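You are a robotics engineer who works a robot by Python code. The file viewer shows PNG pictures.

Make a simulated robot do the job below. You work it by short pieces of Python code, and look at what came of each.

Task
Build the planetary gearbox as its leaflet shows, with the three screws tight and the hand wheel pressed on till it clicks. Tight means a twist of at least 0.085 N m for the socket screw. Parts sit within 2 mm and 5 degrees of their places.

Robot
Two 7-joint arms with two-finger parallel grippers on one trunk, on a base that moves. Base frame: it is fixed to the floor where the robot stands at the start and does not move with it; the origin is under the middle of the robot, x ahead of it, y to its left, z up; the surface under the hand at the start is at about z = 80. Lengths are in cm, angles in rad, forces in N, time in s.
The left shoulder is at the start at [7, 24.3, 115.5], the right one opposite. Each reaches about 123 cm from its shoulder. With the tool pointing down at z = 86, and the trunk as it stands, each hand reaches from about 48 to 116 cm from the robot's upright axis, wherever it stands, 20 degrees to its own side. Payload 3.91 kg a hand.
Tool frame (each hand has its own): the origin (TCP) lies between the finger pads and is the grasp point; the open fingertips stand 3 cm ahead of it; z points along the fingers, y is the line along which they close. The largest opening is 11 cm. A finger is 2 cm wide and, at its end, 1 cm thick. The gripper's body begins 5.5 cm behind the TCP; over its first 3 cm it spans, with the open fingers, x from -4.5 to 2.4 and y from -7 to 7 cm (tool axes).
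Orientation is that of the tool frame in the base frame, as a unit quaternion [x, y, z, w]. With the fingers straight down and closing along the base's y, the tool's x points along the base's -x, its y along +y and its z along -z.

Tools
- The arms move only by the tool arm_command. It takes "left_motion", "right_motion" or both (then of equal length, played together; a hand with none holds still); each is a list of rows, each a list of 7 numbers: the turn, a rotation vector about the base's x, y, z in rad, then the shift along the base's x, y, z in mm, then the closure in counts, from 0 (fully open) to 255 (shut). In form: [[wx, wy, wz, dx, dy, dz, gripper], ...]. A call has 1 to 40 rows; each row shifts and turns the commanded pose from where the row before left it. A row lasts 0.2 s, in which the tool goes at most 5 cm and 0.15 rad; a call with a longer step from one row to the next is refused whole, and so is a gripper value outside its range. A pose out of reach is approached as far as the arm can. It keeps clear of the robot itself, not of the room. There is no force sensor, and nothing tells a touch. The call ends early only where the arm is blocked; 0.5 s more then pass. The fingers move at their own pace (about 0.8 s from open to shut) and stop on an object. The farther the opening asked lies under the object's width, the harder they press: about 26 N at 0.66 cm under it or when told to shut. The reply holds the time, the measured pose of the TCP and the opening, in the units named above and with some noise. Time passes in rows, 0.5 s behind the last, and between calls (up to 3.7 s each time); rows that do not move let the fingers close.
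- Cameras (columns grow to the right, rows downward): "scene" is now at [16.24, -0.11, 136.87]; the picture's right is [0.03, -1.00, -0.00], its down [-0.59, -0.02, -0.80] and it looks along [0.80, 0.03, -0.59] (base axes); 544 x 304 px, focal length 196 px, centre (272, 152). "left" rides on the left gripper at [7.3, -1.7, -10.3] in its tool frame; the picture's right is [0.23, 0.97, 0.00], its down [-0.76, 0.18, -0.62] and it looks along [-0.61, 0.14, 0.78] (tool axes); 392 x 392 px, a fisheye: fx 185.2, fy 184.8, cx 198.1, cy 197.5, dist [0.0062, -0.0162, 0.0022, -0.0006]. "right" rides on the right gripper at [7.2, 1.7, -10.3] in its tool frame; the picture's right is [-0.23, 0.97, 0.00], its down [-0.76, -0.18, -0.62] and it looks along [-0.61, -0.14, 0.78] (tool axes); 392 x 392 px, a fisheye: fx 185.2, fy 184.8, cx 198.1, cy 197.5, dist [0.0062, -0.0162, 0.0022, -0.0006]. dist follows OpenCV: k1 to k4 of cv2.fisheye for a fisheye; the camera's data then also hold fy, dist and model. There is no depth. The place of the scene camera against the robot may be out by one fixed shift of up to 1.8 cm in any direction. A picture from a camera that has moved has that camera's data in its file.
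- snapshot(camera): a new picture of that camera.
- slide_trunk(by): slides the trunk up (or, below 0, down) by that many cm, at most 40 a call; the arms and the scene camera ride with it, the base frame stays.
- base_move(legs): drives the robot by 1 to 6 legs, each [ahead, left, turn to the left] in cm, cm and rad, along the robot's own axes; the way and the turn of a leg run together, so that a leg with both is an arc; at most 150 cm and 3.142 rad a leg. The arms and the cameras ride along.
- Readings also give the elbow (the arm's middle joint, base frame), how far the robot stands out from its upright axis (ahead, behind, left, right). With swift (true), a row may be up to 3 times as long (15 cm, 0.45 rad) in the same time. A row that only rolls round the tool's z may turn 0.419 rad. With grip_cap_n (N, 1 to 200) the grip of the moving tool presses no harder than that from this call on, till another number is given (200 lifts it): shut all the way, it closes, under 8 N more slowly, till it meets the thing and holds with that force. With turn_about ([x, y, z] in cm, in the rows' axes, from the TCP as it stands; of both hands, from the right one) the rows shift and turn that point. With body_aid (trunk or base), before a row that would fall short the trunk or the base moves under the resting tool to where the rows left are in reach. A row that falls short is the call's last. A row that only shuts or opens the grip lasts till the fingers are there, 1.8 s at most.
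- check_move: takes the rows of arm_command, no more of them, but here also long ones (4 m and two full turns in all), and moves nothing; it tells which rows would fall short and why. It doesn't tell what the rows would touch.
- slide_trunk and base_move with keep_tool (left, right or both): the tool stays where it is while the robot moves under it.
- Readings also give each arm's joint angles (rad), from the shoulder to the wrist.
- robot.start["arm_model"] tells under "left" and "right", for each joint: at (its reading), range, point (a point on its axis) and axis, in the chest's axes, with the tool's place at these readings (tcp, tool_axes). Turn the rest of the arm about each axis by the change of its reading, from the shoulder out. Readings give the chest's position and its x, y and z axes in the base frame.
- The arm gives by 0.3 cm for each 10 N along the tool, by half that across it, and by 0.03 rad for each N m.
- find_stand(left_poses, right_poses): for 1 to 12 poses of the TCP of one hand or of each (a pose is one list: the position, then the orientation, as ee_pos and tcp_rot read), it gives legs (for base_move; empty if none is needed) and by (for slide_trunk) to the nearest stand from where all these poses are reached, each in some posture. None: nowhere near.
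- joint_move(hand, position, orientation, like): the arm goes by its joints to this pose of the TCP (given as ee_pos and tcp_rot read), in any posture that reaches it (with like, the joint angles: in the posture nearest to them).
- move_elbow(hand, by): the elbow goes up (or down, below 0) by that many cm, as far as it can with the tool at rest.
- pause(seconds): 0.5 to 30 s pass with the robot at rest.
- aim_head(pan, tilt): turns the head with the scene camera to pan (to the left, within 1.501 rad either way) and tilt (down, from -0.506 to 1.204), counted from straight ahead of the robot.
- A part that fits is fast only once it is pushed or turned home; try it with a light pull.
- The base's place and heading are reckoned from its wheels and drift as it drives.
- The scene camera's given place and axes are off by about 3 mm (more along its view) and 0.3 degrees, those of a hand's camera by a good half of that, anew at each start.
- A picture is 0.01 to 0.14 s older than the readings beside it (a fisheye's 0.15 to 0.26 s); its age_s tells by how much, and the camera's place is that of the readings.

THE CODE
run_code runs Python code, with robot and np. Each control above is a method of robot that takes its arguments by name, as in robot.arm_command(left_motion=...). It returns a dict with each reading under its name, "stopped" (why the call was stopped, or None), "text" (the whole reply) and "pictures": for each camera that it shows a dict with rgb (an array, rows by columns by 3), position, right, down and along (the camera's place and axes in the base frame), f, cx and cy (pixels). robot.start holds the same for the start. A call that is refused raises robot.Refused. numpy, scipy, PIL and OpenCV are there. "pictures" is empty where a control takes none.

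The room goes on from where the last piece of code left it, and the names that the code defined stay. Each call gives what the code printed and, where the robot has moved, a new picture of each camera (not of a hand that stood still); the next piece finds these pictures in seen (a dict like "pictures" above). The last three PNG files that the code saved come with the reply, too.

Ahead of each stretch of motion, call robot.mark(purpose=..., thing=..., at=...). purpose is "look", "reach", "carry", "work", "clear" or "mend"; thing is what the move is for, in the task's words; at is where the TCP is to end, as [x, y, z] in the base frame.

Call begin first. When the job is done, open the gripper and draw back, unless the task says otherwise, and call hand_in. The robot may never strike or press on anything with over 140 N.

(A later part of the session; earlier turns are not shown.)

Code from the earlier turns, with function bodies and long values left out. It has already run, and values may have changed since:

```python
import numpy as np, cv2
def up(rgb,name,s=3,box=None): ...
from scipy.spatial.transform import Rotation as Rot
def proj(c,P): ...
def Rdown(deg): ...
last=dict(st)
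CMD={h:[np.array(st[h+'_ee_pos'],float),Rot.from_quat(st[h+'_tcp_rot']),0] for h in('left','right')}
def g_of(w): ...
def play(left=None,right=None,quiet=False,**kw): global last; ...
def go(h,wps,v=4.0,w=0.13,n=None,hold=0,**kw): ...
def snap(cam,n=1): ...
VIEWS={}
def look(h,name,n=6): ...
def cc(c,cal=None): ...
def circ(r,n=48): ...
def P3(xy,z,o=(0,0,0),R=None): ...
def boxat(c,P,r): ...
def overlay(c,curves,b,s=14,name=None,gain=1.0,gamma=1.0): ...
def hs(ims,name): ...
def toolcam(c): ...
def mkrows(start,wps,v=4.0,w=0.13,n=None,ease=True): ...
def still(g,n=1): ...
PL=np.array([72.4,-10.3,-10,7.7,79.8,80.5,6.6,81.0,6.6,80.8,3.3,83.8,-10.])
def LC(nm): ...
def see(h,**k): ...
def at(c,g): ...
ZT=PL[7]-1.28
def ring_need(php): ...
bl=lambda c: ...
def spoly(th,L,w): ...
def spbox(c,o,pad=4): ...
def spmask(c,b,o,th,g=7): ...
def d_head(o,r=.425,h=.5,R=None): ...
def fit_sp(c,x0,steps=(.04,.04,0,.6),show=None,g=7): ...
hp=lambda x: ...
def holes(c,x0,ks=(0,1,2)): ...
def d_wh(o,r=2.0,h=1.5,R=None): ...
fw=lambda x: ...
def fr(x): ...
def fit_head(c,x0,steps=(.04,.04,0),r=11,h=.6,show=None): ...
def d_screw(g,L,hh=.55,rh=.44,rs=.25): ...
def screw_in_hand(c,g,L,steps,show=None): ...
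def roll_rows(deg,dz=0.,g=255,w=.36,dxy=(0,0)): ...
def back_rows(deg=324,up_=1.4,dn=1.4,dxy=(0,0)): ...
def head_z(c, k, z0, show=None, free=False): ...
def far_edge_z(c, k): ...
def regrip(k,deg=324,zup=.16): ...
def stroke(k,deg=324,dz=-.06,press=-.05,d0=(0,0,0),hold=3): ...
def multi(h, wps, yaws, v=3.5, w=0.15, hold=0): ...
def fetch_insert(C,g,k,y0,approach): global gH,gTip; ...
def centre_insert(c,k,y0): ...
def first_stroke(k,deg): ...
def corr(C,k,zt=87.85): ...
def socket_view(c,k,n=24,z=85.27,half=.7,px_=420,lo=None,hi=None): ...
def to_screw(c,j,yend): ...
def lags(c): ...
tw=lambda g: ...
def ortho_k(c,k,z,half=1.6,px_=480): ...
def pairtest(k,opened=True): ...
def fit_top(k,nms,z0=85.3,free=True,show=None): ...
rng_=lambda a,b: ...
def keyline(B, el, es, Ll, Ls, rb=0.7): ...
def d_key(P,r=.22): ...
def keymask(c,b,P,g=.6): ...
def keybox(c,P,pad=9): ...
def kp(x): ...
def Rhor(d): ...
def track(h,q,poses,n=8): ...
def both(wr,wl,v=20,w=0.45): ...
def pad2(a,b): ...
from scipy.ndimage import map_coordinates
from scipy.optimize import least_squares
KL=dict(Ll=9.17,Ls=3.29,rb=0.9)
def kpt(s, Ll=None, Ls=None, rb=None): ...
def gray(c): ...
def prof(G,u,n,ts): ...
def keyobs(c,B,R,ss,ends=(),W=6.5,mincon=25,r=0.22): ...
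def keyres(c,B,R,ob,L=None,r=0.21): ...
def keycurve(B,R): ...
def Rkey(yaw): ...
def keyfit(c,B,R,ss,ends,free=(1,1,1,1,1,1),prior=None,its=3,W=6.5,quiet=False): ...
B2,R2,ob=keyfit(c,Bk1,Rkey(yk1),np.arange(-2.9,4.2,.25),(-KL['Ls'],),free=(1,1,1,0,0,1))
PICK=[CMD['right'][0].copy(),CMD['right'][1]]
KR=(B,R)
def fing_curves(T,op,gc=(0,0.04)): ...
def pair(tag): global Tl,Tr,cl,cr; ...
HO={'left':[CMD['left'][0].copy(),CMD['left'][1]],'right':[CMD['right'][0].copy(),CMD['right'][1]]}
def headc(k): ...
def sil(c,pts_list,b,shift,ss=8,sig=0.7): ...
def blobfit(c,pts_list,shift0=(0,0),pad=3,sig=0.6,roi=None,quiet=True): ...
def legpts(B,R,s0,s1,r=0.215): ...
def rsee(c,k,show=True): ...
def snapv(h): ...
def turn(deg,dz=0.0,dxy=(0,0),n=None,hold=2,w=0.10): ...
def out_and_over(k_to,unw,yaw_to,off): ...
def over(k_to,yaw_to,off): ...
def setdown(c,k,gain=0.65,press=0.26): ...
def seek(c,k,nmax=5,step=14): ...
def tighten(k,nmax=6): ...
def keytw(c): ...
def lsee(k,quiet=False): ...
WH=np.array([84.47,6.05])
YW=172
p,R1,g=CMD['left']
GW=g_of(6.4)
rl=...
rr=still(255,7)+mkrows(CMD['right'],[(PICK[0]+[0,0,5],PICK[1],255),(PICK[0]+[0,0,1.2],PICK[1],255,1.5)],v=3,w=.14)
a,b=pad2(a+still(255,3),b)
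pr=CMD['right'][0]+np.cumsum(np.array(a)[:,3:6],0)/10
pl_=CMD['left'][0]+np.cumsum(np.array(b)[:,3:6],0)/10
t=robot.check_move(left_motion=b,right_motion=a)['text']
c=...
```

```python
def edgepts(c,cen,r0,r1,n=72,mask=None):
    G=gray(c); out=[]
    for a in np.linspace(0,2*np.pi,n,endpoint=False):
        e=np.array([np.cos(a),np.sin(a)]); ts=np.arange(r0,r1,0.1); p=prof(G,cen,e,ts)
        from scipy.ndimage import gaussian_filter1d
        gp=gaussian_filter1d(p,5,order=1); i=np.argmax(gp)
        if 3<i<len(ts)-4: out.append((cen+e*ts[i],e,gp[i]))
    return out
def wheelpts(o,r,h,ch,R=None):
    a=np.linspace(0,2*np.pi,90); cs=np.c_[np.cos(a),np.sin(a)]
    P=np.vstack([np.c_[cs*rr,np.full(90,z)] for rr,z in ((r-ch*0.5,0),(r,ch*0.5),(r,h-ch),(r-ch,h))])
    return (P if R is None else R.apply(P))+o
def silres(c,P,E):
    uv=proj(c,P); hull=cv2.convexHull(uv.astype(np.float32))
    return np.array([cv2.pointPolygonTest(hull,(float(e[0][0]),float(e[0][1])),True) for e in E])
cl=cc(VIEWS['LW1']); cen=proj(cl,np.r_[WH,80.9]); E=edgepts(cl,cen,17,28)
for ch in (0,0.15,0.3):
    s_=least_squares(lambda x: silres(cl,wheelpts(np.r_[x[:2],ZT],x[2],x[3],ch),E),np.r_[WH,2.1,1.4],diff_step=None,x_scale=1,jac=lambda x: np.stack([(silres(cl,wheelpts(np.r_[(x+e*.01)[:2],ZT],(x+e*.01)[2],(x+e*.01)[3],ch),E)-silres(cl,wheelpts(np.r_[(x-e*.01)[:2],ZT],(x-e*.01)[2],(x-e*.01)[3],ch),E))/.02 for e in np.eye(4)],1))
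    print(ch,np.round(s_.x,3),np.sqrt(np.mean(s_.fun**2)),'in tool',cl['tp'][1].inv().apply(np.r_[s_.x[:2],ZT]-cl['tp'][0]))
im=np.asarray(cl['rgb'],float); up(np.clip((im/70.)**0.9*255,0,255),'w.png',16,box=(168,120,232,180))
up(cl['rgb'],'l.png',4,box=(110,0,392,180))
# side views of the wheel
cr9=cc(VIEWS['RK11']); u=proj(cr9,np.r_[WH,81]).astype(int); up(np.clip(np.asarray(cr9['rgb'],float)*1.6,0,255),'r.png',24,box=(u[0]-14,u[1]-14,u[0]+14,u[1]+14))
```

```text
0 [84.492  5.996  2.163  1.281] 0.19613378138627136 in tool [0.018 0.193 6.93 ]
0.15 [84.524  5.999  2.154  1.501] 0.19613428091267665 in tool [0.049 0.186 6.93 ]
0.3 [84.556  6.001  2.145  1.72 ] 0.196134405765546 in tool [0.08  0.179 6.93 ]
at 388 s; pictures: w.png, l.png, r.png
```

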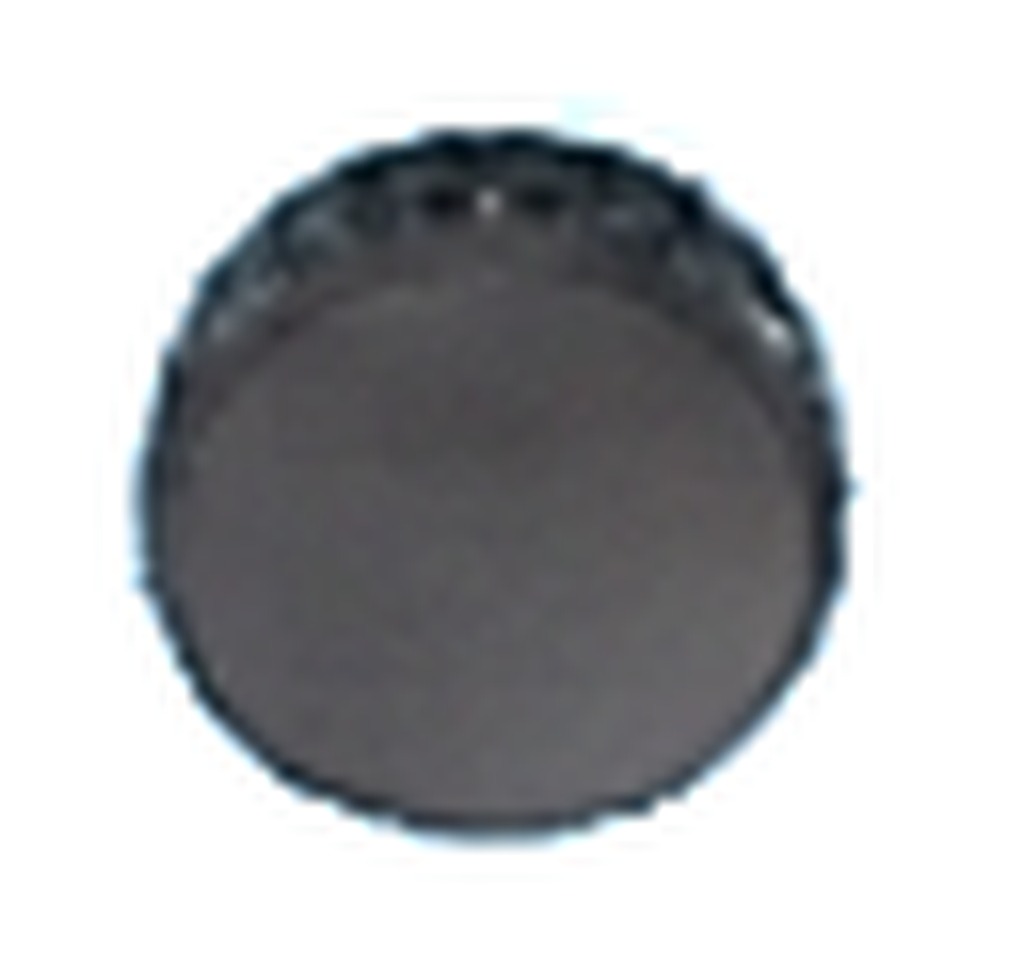

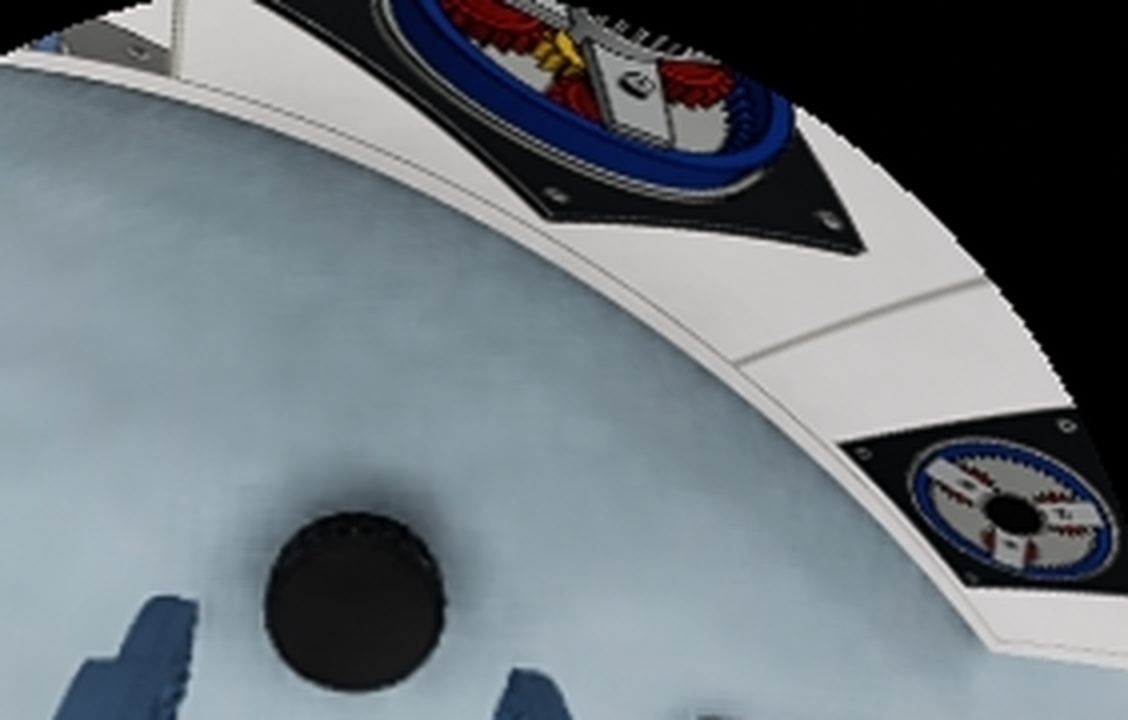

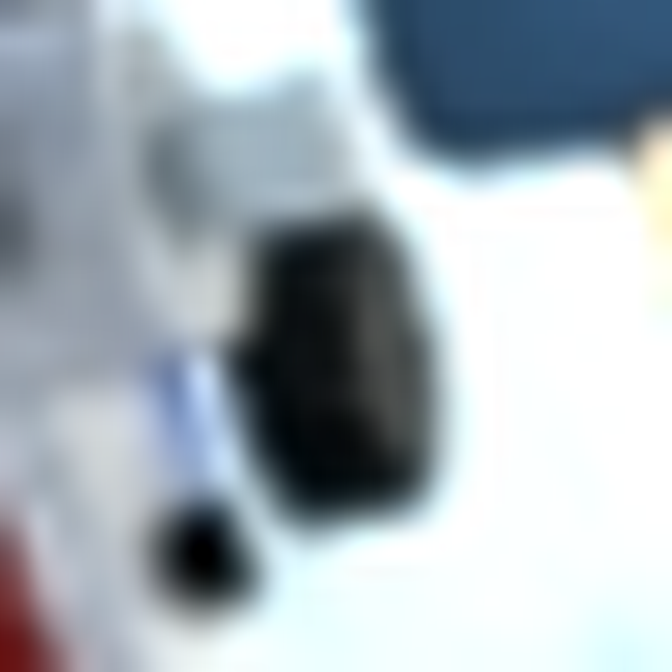

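```python
Tl=cl['tp']
pL=CMD['left'][0]+Tl[1].apply([0.04,0.10,0])+[0,0,-3.72]
pR=PICK[0]+[0.08,-0.03,-0.1]
rl=mkrows(CMD['left'],[(pL,CMD['left'][1],GW)],v=1.2); rr=mkrows(CMD['right'],[(pR,PICK[1],255)],v=0.45)
a,b=pad2(rr,rl); a,b=pad2(a+still(255,3),b)
robot.mark(purpose='carry',thing='hex key onto its rest (left hand goes round the hand wheel)',at=np.round(pR,1).tolist())
play(left=b,right=a)
look('right','RK13'); look('left','LW2')
cl=cc(VIEWS['LW2']); ct=toolcam(VIEWS['LW2'])
def wfit(ct,o0,free=(1,1,1),r=2.154,h=1.5,ch=0.15,angs=None,R=None):
    o=np.array(o0,float); idx=np.where(free)[0]
    for it in range(2):
        uv=proj(ct,wheelpts(o,r,h,ch,RUP)); cen=uv.mean(0); rad=np.linalg.norm(uv-cen,axis=1).max()
        E=edgepts(ct,cen,rad-9,rad+4,n=120)
        E=[e for e in E if (angs is None or angs(np.degrees(np.arctan2(e[1][1],e[1][0])))) and e[2]>1.0]
        f=lambda y: silres(ct,wheelpts(o+np.eye(3)[idx].T@y,r,h,ch,RUP),E)
        s_=least_squares(f,np.zeros(len(idx)),jac=lambda y: np.stack([(f(y+e*.01)-f(y-e*.01))/.02 for e in np.eye(len(idx))],1),loss='soft_l1',f_scale=.3)
        o=o+np.eye(3)[idx].T@s_.x
    print('wheel in tool',np.round(o,3),'n',len(E),'rms %.2f'%np.sqrt(np.mean(s_.fun**2)))
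    return o,E
RUP=Rot.from_euler('y',180,degrees=True)
o,E=wfit(ct,[0,0.05,3.2])
overlay(ct,[P3(circ(2.154),o[2]-0.08,np.r_[o[:2],0]),P3(circ(2.0),o[2]-1.5,np.r_[o[:2],0])],(135,115,275,225),s=7,name='l.png',gamma=0.55)
up(VIEWS['RK13']['rgb'],'r.png',6,box=(110,85,250,235))
cr=cc(VIEWS['RK13']); print(cr['tp'][0], cc(VIEWS['RK3'])['tp'][0], cl['tp'][0])
```

```text
left pos [84.41  6.1  83.32] err [-0.085  0.155  0.241] roterr [ 0.004  0.006 -0.003] open 6.34 q [ 1.36   0.508 -1.494  1.548 -1.759  1.541  0.895]
right pos [ 58.75 -29.01  83.9 ] err [0.034 0.017 0.067] roterr [ 0.003 -0.003  0.009] open 0.48 q [ 1.08   1.117 -1.271  2.239 -1.836  1.58   2.84 ]
t 389.8 stopped None
wheel in tool [0.028 0.132 3.208] n 120 rms 0.26
[ 58.571 -28.912  83.781] [ 58.606 -28.868  83.773] [84.496  6.069 83.391]
at 390 s; pictures: scene, right, left, l.png, r.png
```

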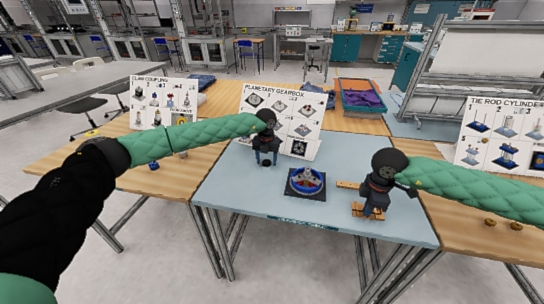

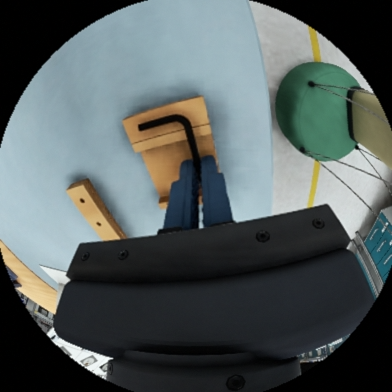

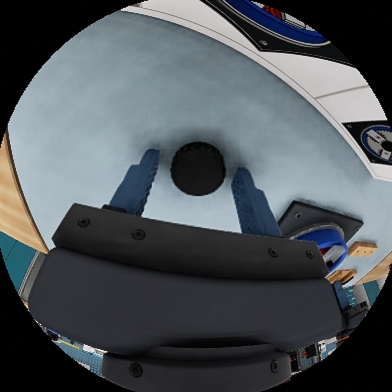

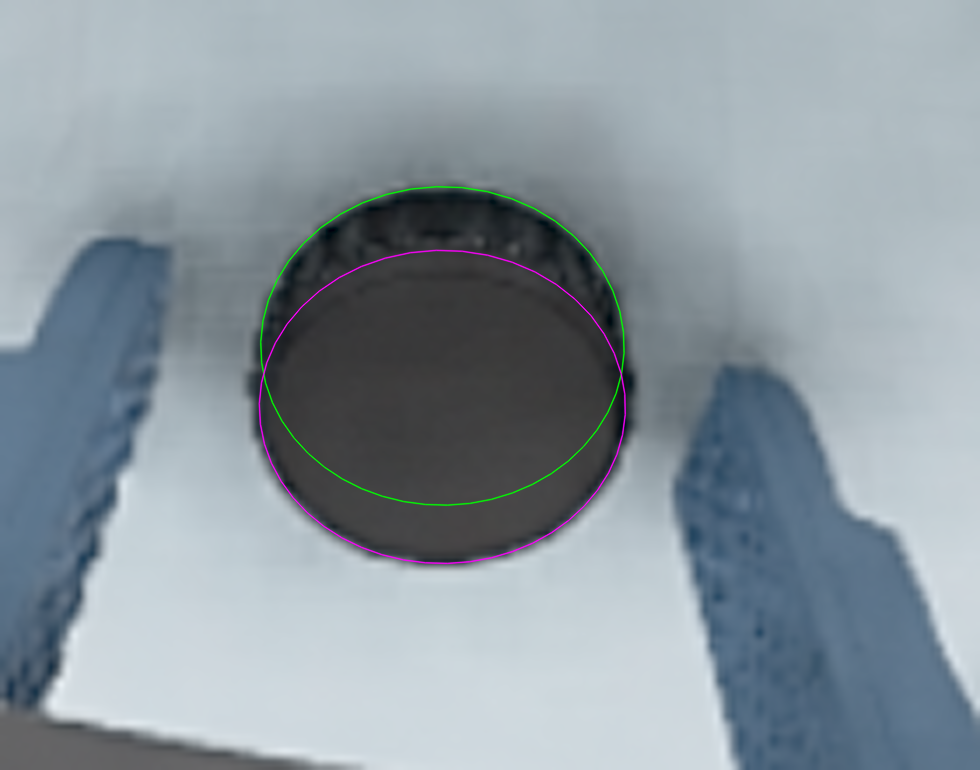

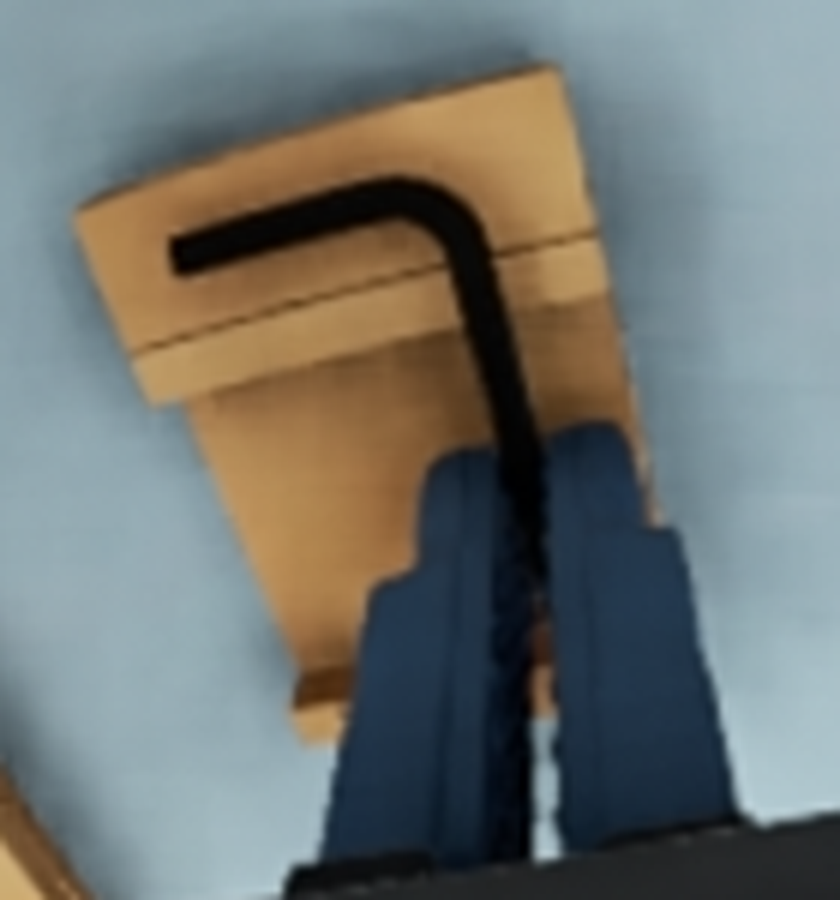

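```python
robot.mark(purpose='clear',thing='hex key (right lets go; left grips the hand wheel)',at=np.round(CMD['right'][0],1).tolist())
play(left=still(255,4),right=still(212,4),grip_cap_n=200)
look('right','RK14'); look('left','LW3'); ct=toolcam(VIEWS['LW3'])
def notside(a): 
    a=(a-15)%180
    return 45<a<135
o,E=wfit(ct,[0,0.05,3.2],free=(1,1,0),angs=notside)
overlay(ct,[P3(circ(2.154),o[2]-0.08,np.r_[o[:2],0]),P3(circ(2.0),o[2]-1.5,np.r_[o[:2],0])],(135,115,275,225),s=7,name='l.png',gamma=0.55)
up(VIEWS['RK14']['rgb'],'r.png',6,box=(110,85,250,235))
```

```text
left pos [84.46  6.14 83.34] err [-0.035  0.195  0.261] roterr [-0.002  0.004 -0.003] open 4.22 q [ 1.358  0.51  -1.491  1.552 -1.758  1.538  0.894]
right pos [ 58.63 -28.84  83.74] err [-0.086  0.187 -0.093] roterr [ 0.003 -0.003  0.009] open 1.87 q [ 1.079  1.117 -1.271  2.238 -1.838  1.578  2.84 ]
t 391.2 stopped None
wheel in tool [0.023 0.067 3.2  ] n 60 rms 0.19
at 391 s; pictures: scene, right, left, l.png, r.png
```

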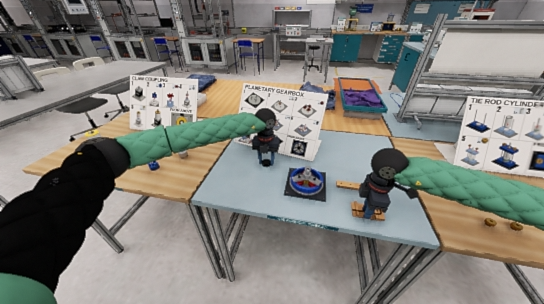

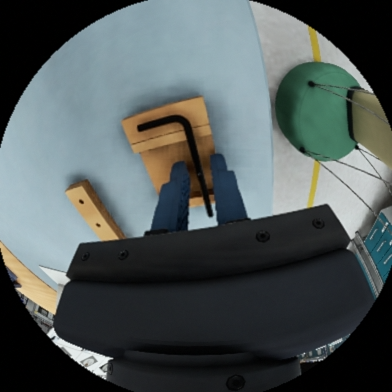

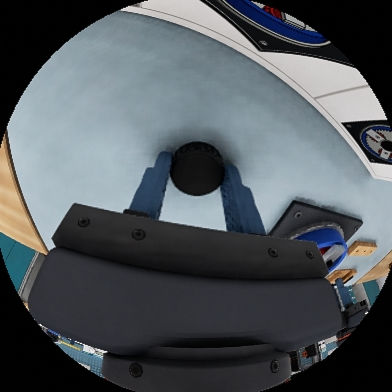

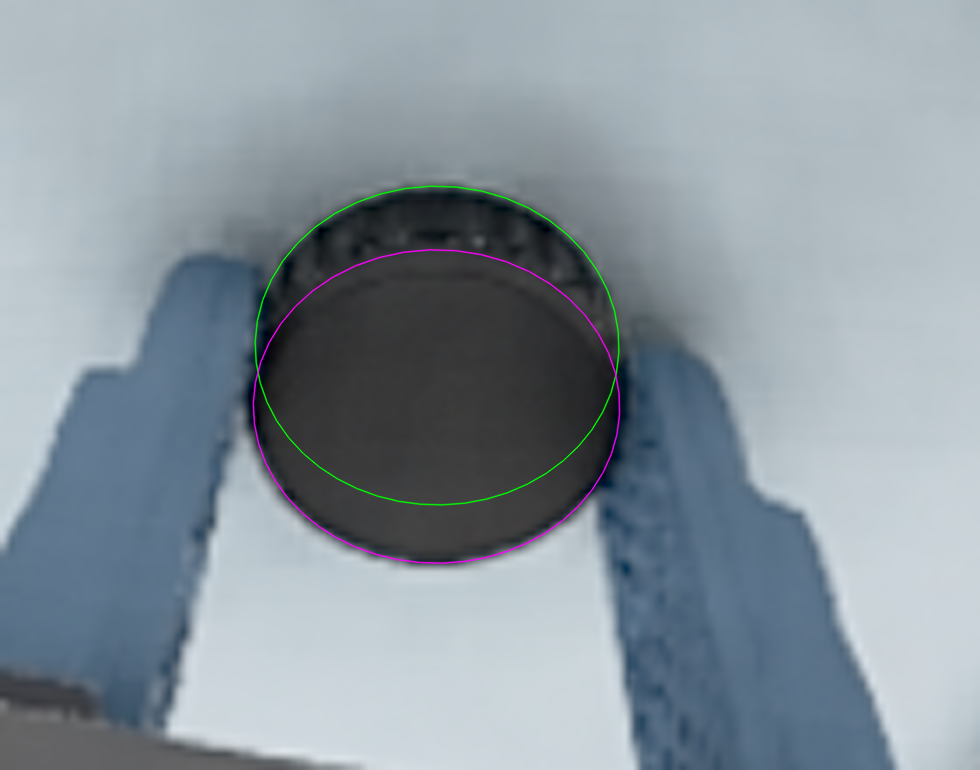

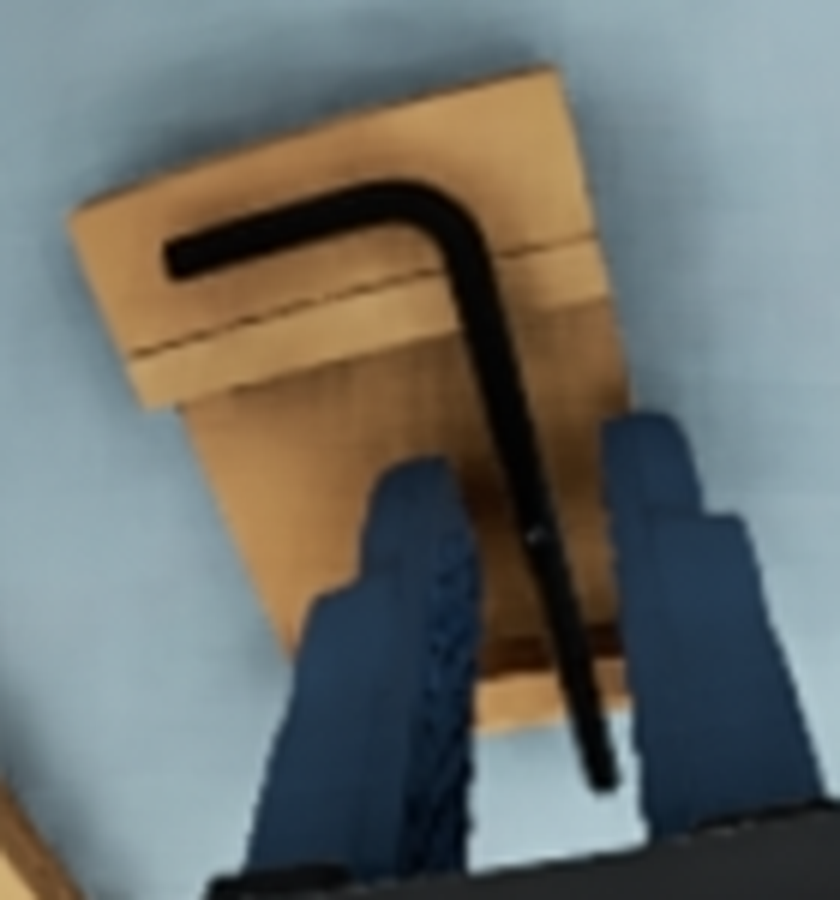

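```python
GWH=np.array([0.023,0.067,3.2]); ZS=87.45
Rw=Rdown(YW); tgt=np.r_[PL[:2],ZS+0.6]-Rw.apply(GWH)+[-0.03,-0.14,-0.18]
p=CMD['left'][0]
rl=mkrows(CMD['left'],[(p+[-0.2,-0.3,3],Rw,255,1.5),(p+[-3.5,-5,8.5],Rw,255),(tgt+[1.2,1.6,1.8],Rw,255),(tgt+[0,0,0.8],Rw,255,1.2),(tgt,Rw,255,0.8)],v=2.8)
p=CMD['right'][0]
rr=mkrows(CMD['right'],[(p+[0,0,3],CMD['right'][1],212,1.3),(np.array([55,-37,98.]),CMD['right'][1],120)],v=2.8)
a,b=pad2(rr,rl); a,b=pad2(a,b+still(255,3))
robot.mark(purpose='carry',thing='hand wheel to the sun gear shaft',at=np.round(tgt,1).tolist())
play(left=b,right=a)
def wsee():
    c=see('left',pins=False,quiet=True); t=at(c,GWH); T=c['tp']
    o,E=wfit(toolcam(VIEWS[c['name']]),GWH,free=(1,1,0),angs=notside)
    print('%s wheel-axis %s bottom %.3f (over shaft top %.3f) | cmd-act %s tilt %s open %.2f ee z %.2f'%(c['name'],np.round(t[:2]-PL[:2],3),t[2],t[2]-ZS,np.round(CMD['left'][0]-T[0],2),np.round(T[1].apply([0,0,1])[:2],4),last['left_opening'],last['left_ee_pos'][2]))
    c['w']=t; return c
c=wsee()
overlay(c,[P3(circ(.6),85.94,np.r_[PL[:2],0]),P3(circ(.6),ZS,np.r_[PL[:2],0]),P3(circ(1.5),85.94,np.r_[PL[:2],0])]+headc(0)+headc(1)+headc(2),(120,60,280,225),s=6,name='l.png',gamma=0.7)
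s=snap('scene',6); u=proj(s,np.r_[PL[:2],87]).astype(int); up(s['rgb'],'s.png',14,box=(u[0]-30,u[1]-28,u[0]+30,u[1]+28))
```

```text
left pos [ 72.55 -10.16  91.35] err [-0.119  0.179  0.28 ] roterr [-0.002  0.004 -0.003] open 4.22 q [ 1.422  0.335 -1.473  1.731 -1.707  1.635  1.243]
right pos [ 55.08 -37.01  97.93] err [ 0.08 -0.01 -0.07] roterr [ 0.003 -0.003  0.009] open 5.78 q [ 1.197  1.312 -1.108  2.32  -1.581  1.702  2.737]
t 394.7 stopped None
wheel in tool [0.019 0.025 3.2  ] n 60 rms 1.62
L216 wheel-axis [-0.12   0.128] bottom 88.159 (over shaft top 0.709) | cmd-act [ 0.08 -0.27 -0.29] tilt [-0.004  0.   ] open 4.22 ee z 91.35
at 395 s; pictures: scene, right, left, l.png, s.png
```

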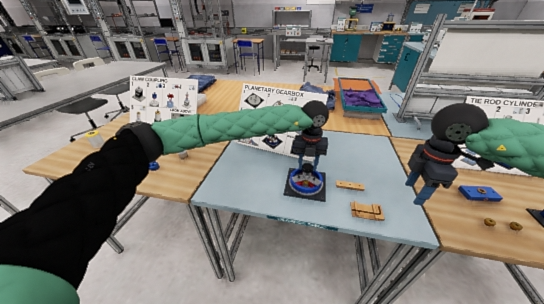

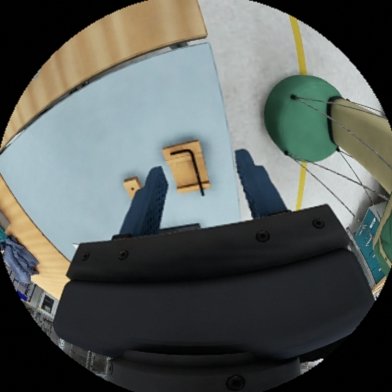

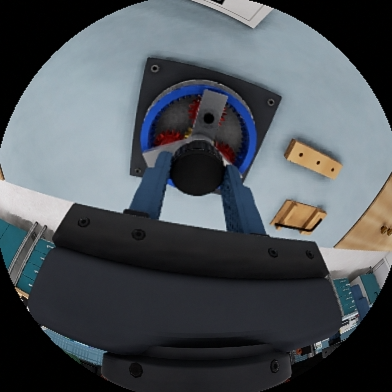

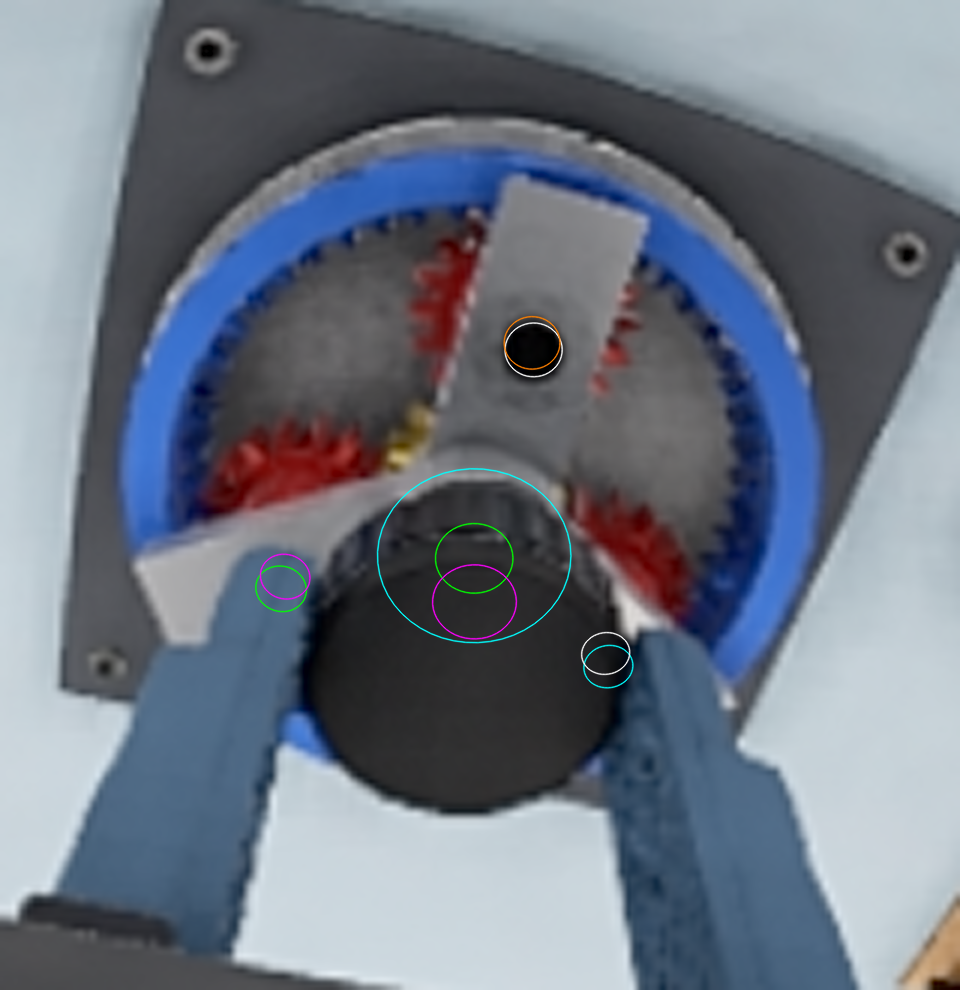

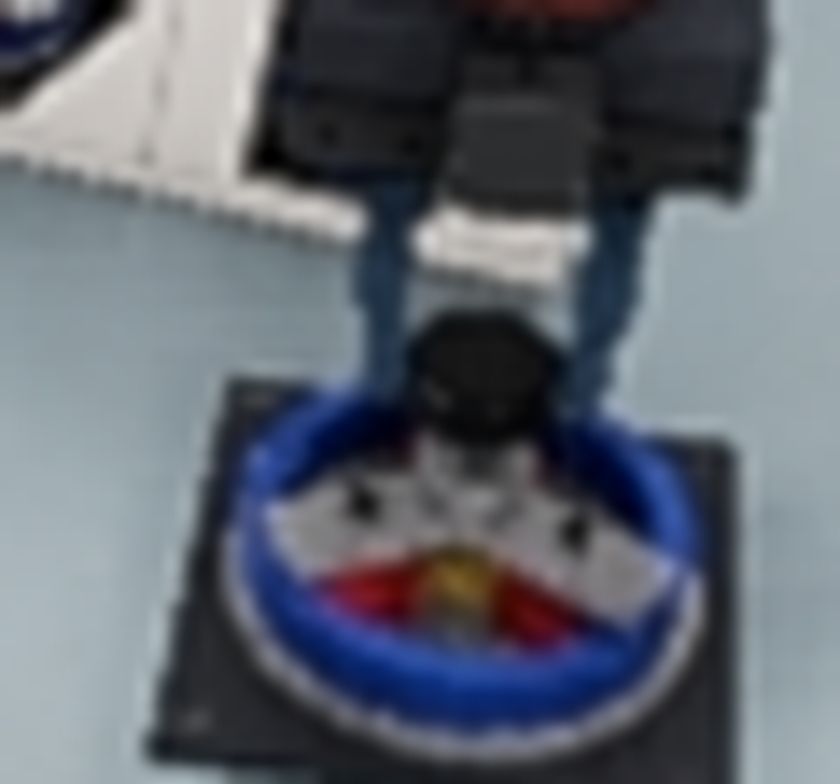

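```python
robot.mark(purpose='carry',thing='hand wheel onto the sun gear shaft',at=np.round(np.r_[PL[:2],ZS+3.4],1).tolist())
t=c['w']; d=np.r_[0.68*(PL[:2]-t[:2]),ZS+0.2-t[2]]
go('left',[(CMD['left'][0]+d,CMD['left'][1],255)],n=3,hold=3,quiet=True)
c=wsee()
ims=[]
for nm in ('L188','L197','L204'):
    cq=LC(nm); bq=boxat(cq,np.r_[PL[:2],87],16)
    ims.append(overlay(cq,[P3(circ(.6),85.94,np.r_[PL[:2],0]),P3(circ(.6),ZS-0.1,np.r_[PL[:2],0]),P3(circ(.5),ZS,np.r_[PL[:2],0])],bq,s=18))
hs(ims,'sh.png')
```

```text
wheel in tool [0.005 0.023 3.2  ] n 60 rms 1.33
L217 wheel-axis [-0.056  0.052] bottom 87.619 (over shaft top 0.169) | cmd-act [ 0.1  -0.28 -0.26] tilt [-0.004  0.001] open 4.22 ee z 90.86
at 396 s; pictures: scene, left, sh.png
```

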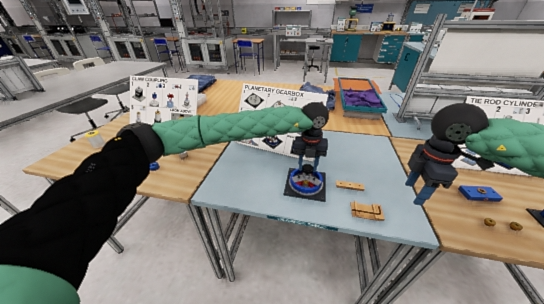

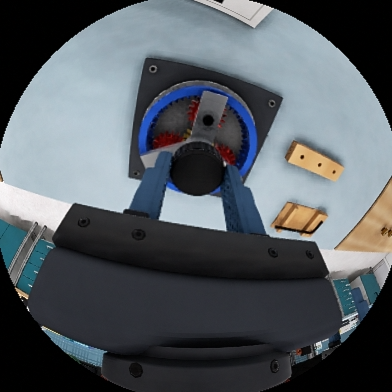

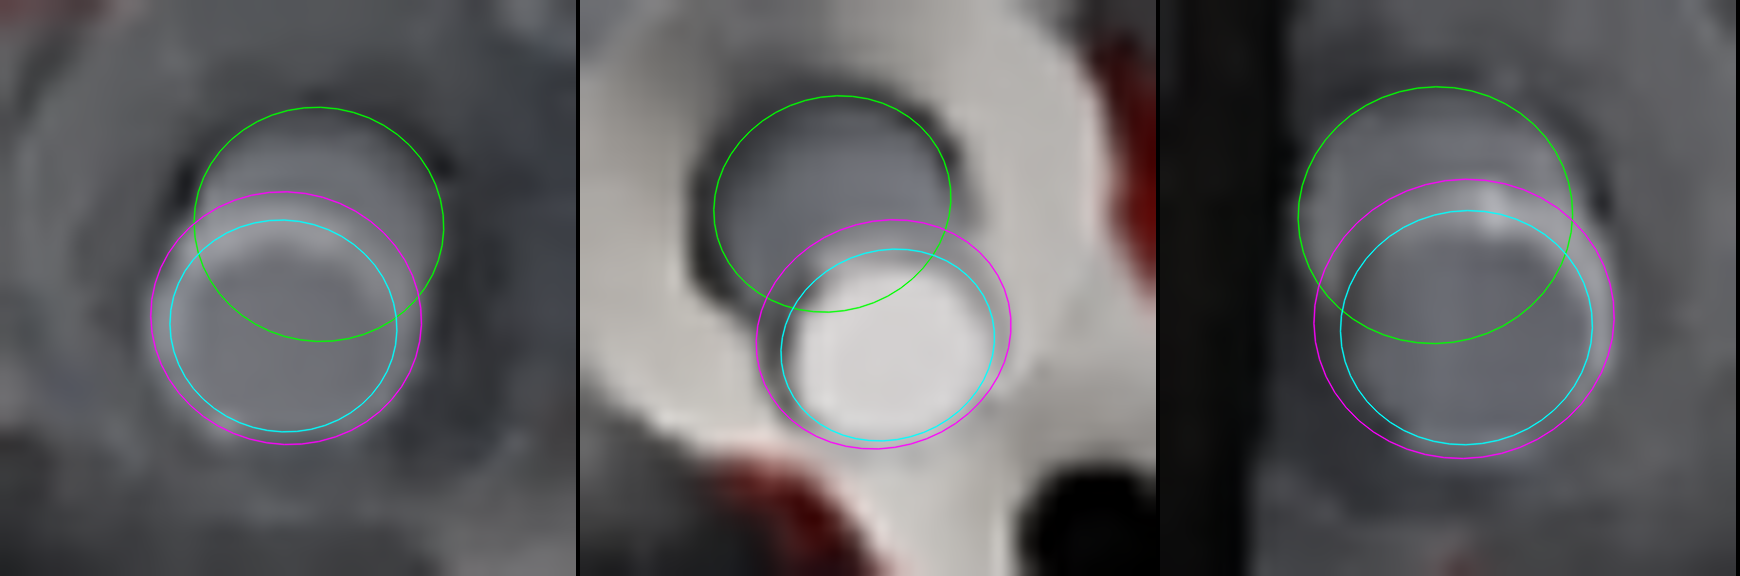

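```python
robot.mark(purpose='work',thing='press the hand wheel onto the shaft',at=np.round(np.r_[PL[:2],89.4],1).tolist())
t=c['w']; dxy=0.75*(PL[:2]-t[:2])*10
play(left=[[0,0,0,dxy[0],dxy[1],-1.0,255]]+[[0,0,0,0,0,-1.8,255]]*4+still(255,3),quiet=True)
c=wsee()
```

```text
wheel in tool [0.002 0.062 3.2  ] n 58 rms 2.24
L218 wheel-axis [ 0.026 -0.021] bottom 86.871 (over shaft top -0.579) | cmd-act [ 0.06 -0.24 -0.33] tilt [-0.003  0.001] open 4.22 ee z 90.20
at 398 s; pictures: scene, left
```

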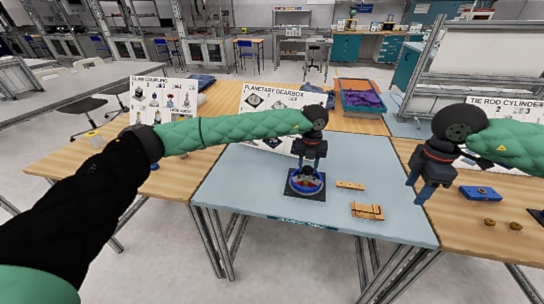

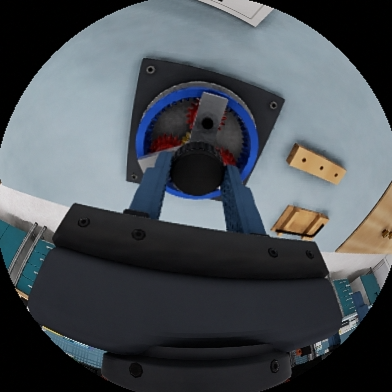

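```python
def wslip(nm):
    G=gray(VIEWS[nm]); out=[]
    for u in (191,194,197,200,203):
        ts=np.arange(188,204,0.05); p=map_coordinates(G,[ts,np.full_like(ts,u)],order=3)
        gp=np.gradient(cv2.GaussianBlur(p.reshape(-1,1),(1,0),0,sigmaY=8).ravel()); out.append(ts[np.argmax(gp)])
    return np.round(out,2)
def wsee():
    c=see('left',pins=False,quiet=True); t=at(c,GWH); T=c['tp']
    print('%s wheel-axis %s bottom %.3f | cmd-act %s tilt %s open %.2f ee z %.2f far edge %s'%(c['name'],np.round(t[:2]-PL[:2],3),t[2],np.round(CMD['left'][0]-T[0],2),np.round(T[1].apply([0,0,1])[:2],4),last['left_opening'],last['left_ee_pos'][2],wslip(c['name'])))
    c['w']=t; return c
print(wslip('LW3'),wslip('L216'),wslip('L218'))
for i in range(3):
    play(left=[[0,0,0,0,0,-1.5,255]]*3+still(255,2),quiet=True)
    c=wsee()
    if CMD['left'][0][2]-c['tp'][0][2]<-0.26-0.6: break
```

```text
[194.9  195.55 195.55 195.5  194.65] [194.75 195.55 195.55 195.55 194.7 ] [198.4  199.25 195.5  195.5  198.5 ]
L219 wheel-axis [ 0.049 -0.003] bottom 86.392 | cmd-act [ 0.03 -0.27 -0.3 ] tilt [-0.005 -0.001] open 4.22 ee z 89.67 far edge [200.85 201.45 201.45 201.45 200.65]
L220 wheel-axis [ 0.016 -0.002] bottom 86.292 | cmd-act [ 0.06 -0.27 -0.65] tilt [-0.005 -0.001] open 4.21 ee z 89.50 far edge [201.6  201.7  201.7  201.7  201.55]
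L221 wheel-axis [ 0.035 -0.014] bottom 86.234 | cmd-act [ 0.05 -0.24 -1.04] tilt [-0.002  0.004] open 4.20 ee z 89.48 far edge [201.85 202.2  202.2  202.15 201.8 ]
at 401 s; pictures: scene, left
```

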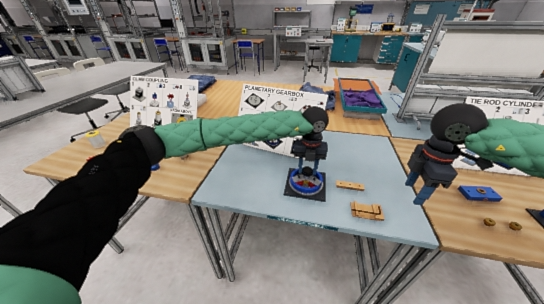

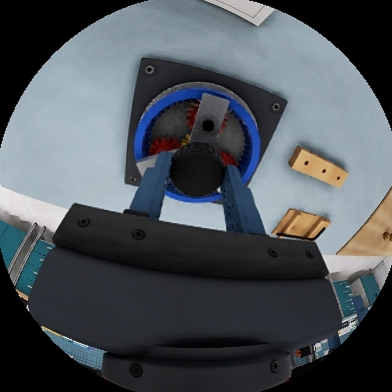

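```python
ims=[]
for nm in ('LW3','L219','L220','L221'):
    ct=toolcam(VIEWS[nm]); ims.append(overlay(ct,[P3(circ(2.154),3.2-0.08,np.r_[GWH[:2],0]),P3(circ(2.0),3.2-1.5,np.r_[GWH[:2],0])],(162,132,232,208),s=7,gamma=0.45))
hs(ims,'w.png')
def wslip(nm):
    G=gray(VIEWS[nm]); out=[]
    for u in (191,197,203):
        ts=np.arange(192,198.5,0.05); p=map_coordinates(G,[ts,np.full_like(ts,u)],order=3)
        gp=np.gradient(cv2.GaussianBlur(p.reshape(-1,1),(1,0),0,sigmaY=8).ravel()); out.append(ts[np.argmax(gp)])
    return np.round(out,2)
for nm in ('LW3','L216','L218','L219','L220','L221'): print(nm,wslip(nm), np.round(gray(VIEWS[nm])[191:201,197]))
s=snap('scene',8); u=proj(s,np.r_[PL[:2],87]).astype(int); up(s['rgb'],'s.png',16,box=(u[0]-26,u[1]-22,u[0]+26,u[1]+26))
```

```text
LW3 [194.9  195.55 194.65] [ 22.  22.  19.  15.  28. 148. 176. 169. 166. 169.]
L216 [194.75 195.55 194.7 ] [ 24.  23.  23.  16.  30. 168. 199. 193. 192. 192.]
L218 [194.5  195.5  194.95] [ 23.  23.  23.  23.  29.  86.  98. 106. 136. 186.]
L219 [194.45 195.75 195.6 ] [23. 23. 22. 23. 27. 64. 90. 99. 97. 92.]
L220 [194.3 196.5 196.2] [ 25.  25.  24.  24.  28.  48.  84. 104. 103.  99.]
L221 [197.55 197.7  196.25] [ 24.  24.  24.  23.  23.  33.  46.  74. 103. 100.]
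at 401 s; pictures: w.png, s.png
```

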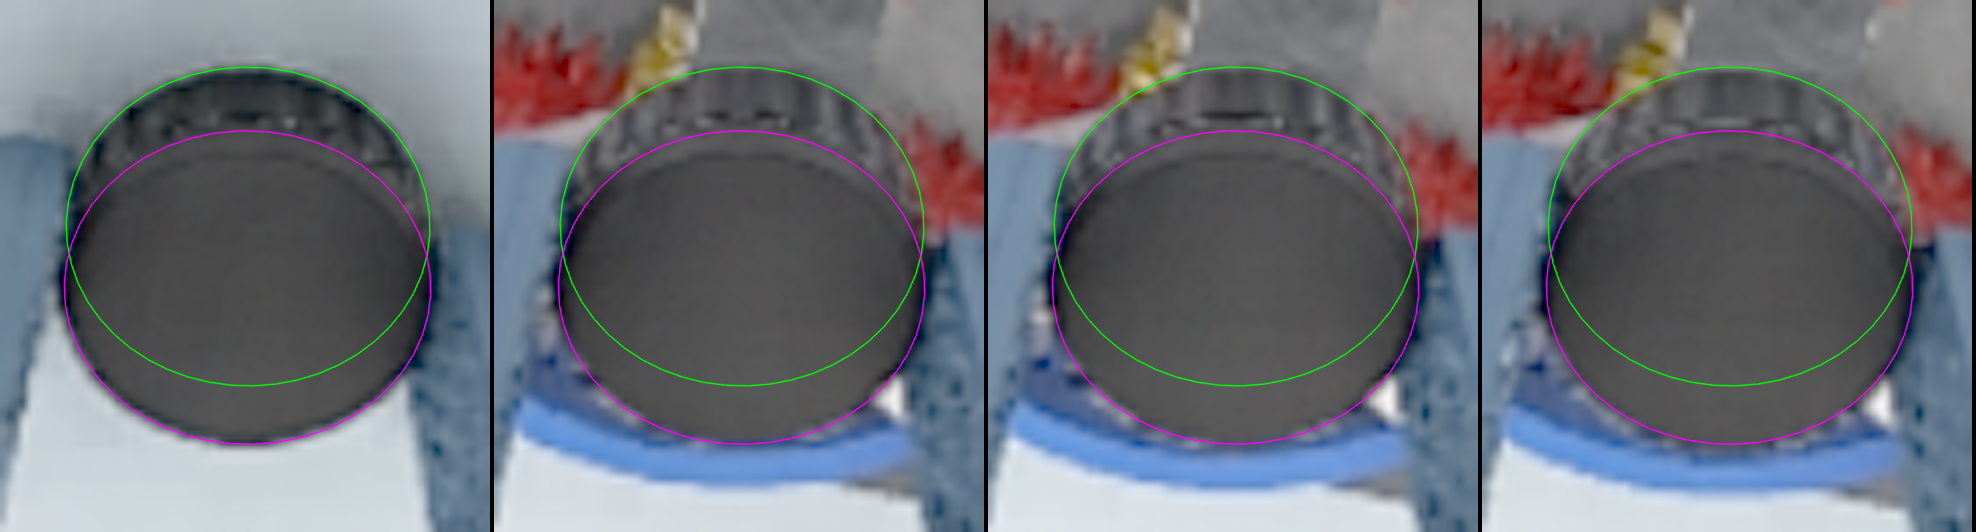

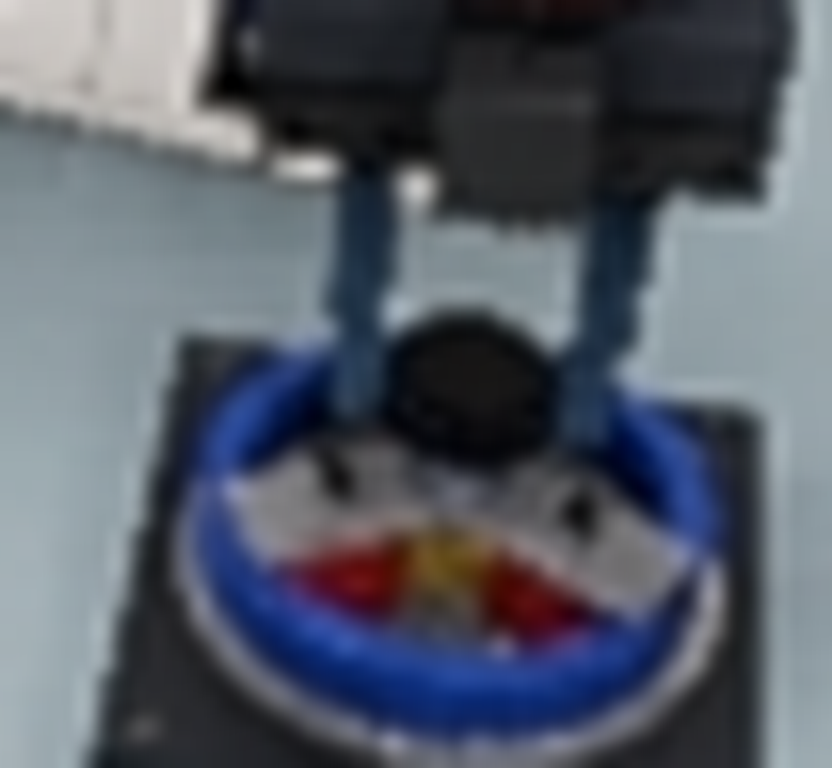

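```python
play(left=[[0,0,0,0,0,-2.0,255]]*2+still(255,2),quiet=True)
c=wsee()
ims=[]
for nm in ('L219','L221',c['name']):
    ct=toolcam(VIEWS[nm]); ims.append(overlay(ct,[P3(circ(2.154),3.2-0.08,np.r_[GWH[:2],0]),P3(circ(2.0),3.2-1.5,np.r_[GWH[:2],0])],(162,122,232,208),s=9,gamma=0.45))
hs(ims,'w.png')
```

```text
L222 wheel-axis [ 0.038 -0.003] bottom 86.190 | cmd-act [ 0.06 -0.26 -1.4 ] tilt [0.001 0.001] open 4.21 ee z 89.47 far edge [197.75 197.75 195.7 ]
at 402 s; pictures: scene, w.png
```

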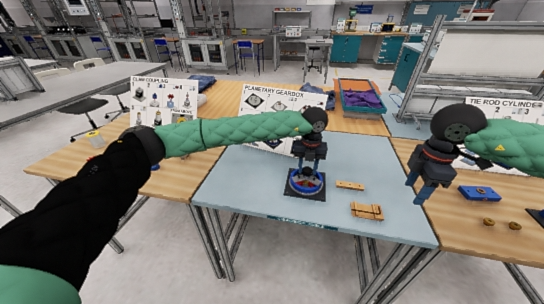

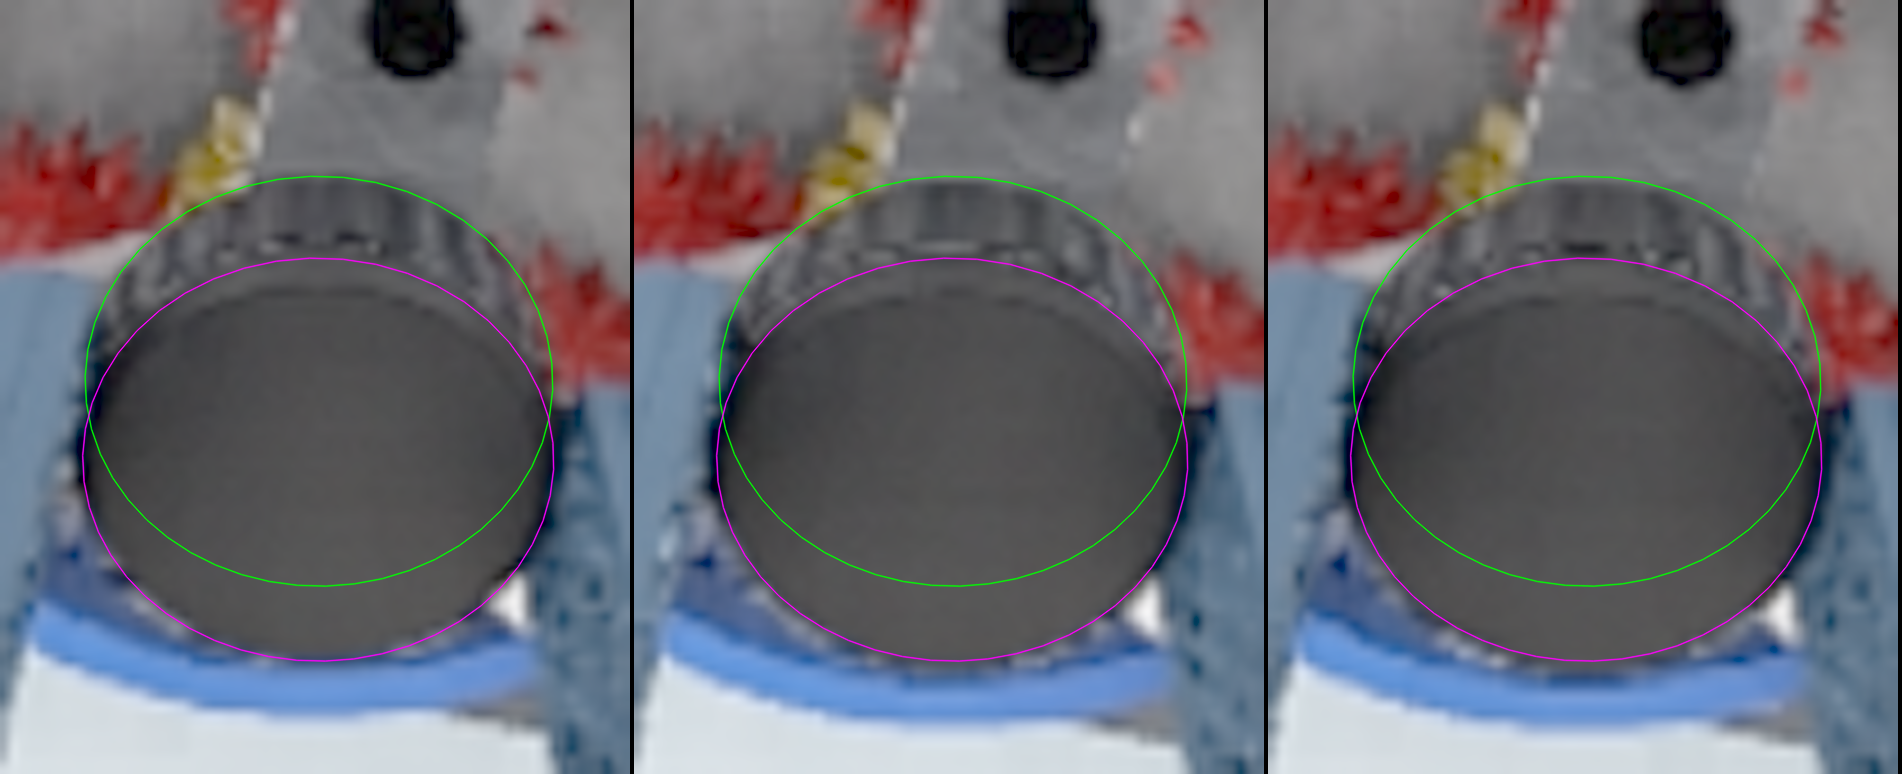

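```python
robot.mark(purpose='work',thing='light pull on the hand wheel',at=np.round(c['tp'][0]+[0,0,0.25],1).tolist())
play(left=[[0,0,0,0,0,3.8,255]]*3+[[0,0,0,0,0,1.2,255]]*2+still(255,3),quiet=True)
c=wsee()
ims=[]
for nm in ('L219','L222',c['name']):
    ct=toolcam(VIEWS[nm]); ims.append(overlay(ct,[P3(circ(2.154),3.2-0.08,np.r_[GWH[:2],0]),P3(circ(2.0),3.2-1.5,np.r_[GWH[:2],0])],(162,122,232,208),s=9,gamma=0.45))
hs(ims,'w.png')
```

```text
L223 wheel-axis [ 0.044 -0.009] bottom 86.363 | cmd-act [ 0.03 -0.26 -0.19] tilt [-0.005  0.001] open 4.21 ee z 89.61 far edge [195.6 196.8 195.8]
at 404 s; pictures: scene, w.png
```

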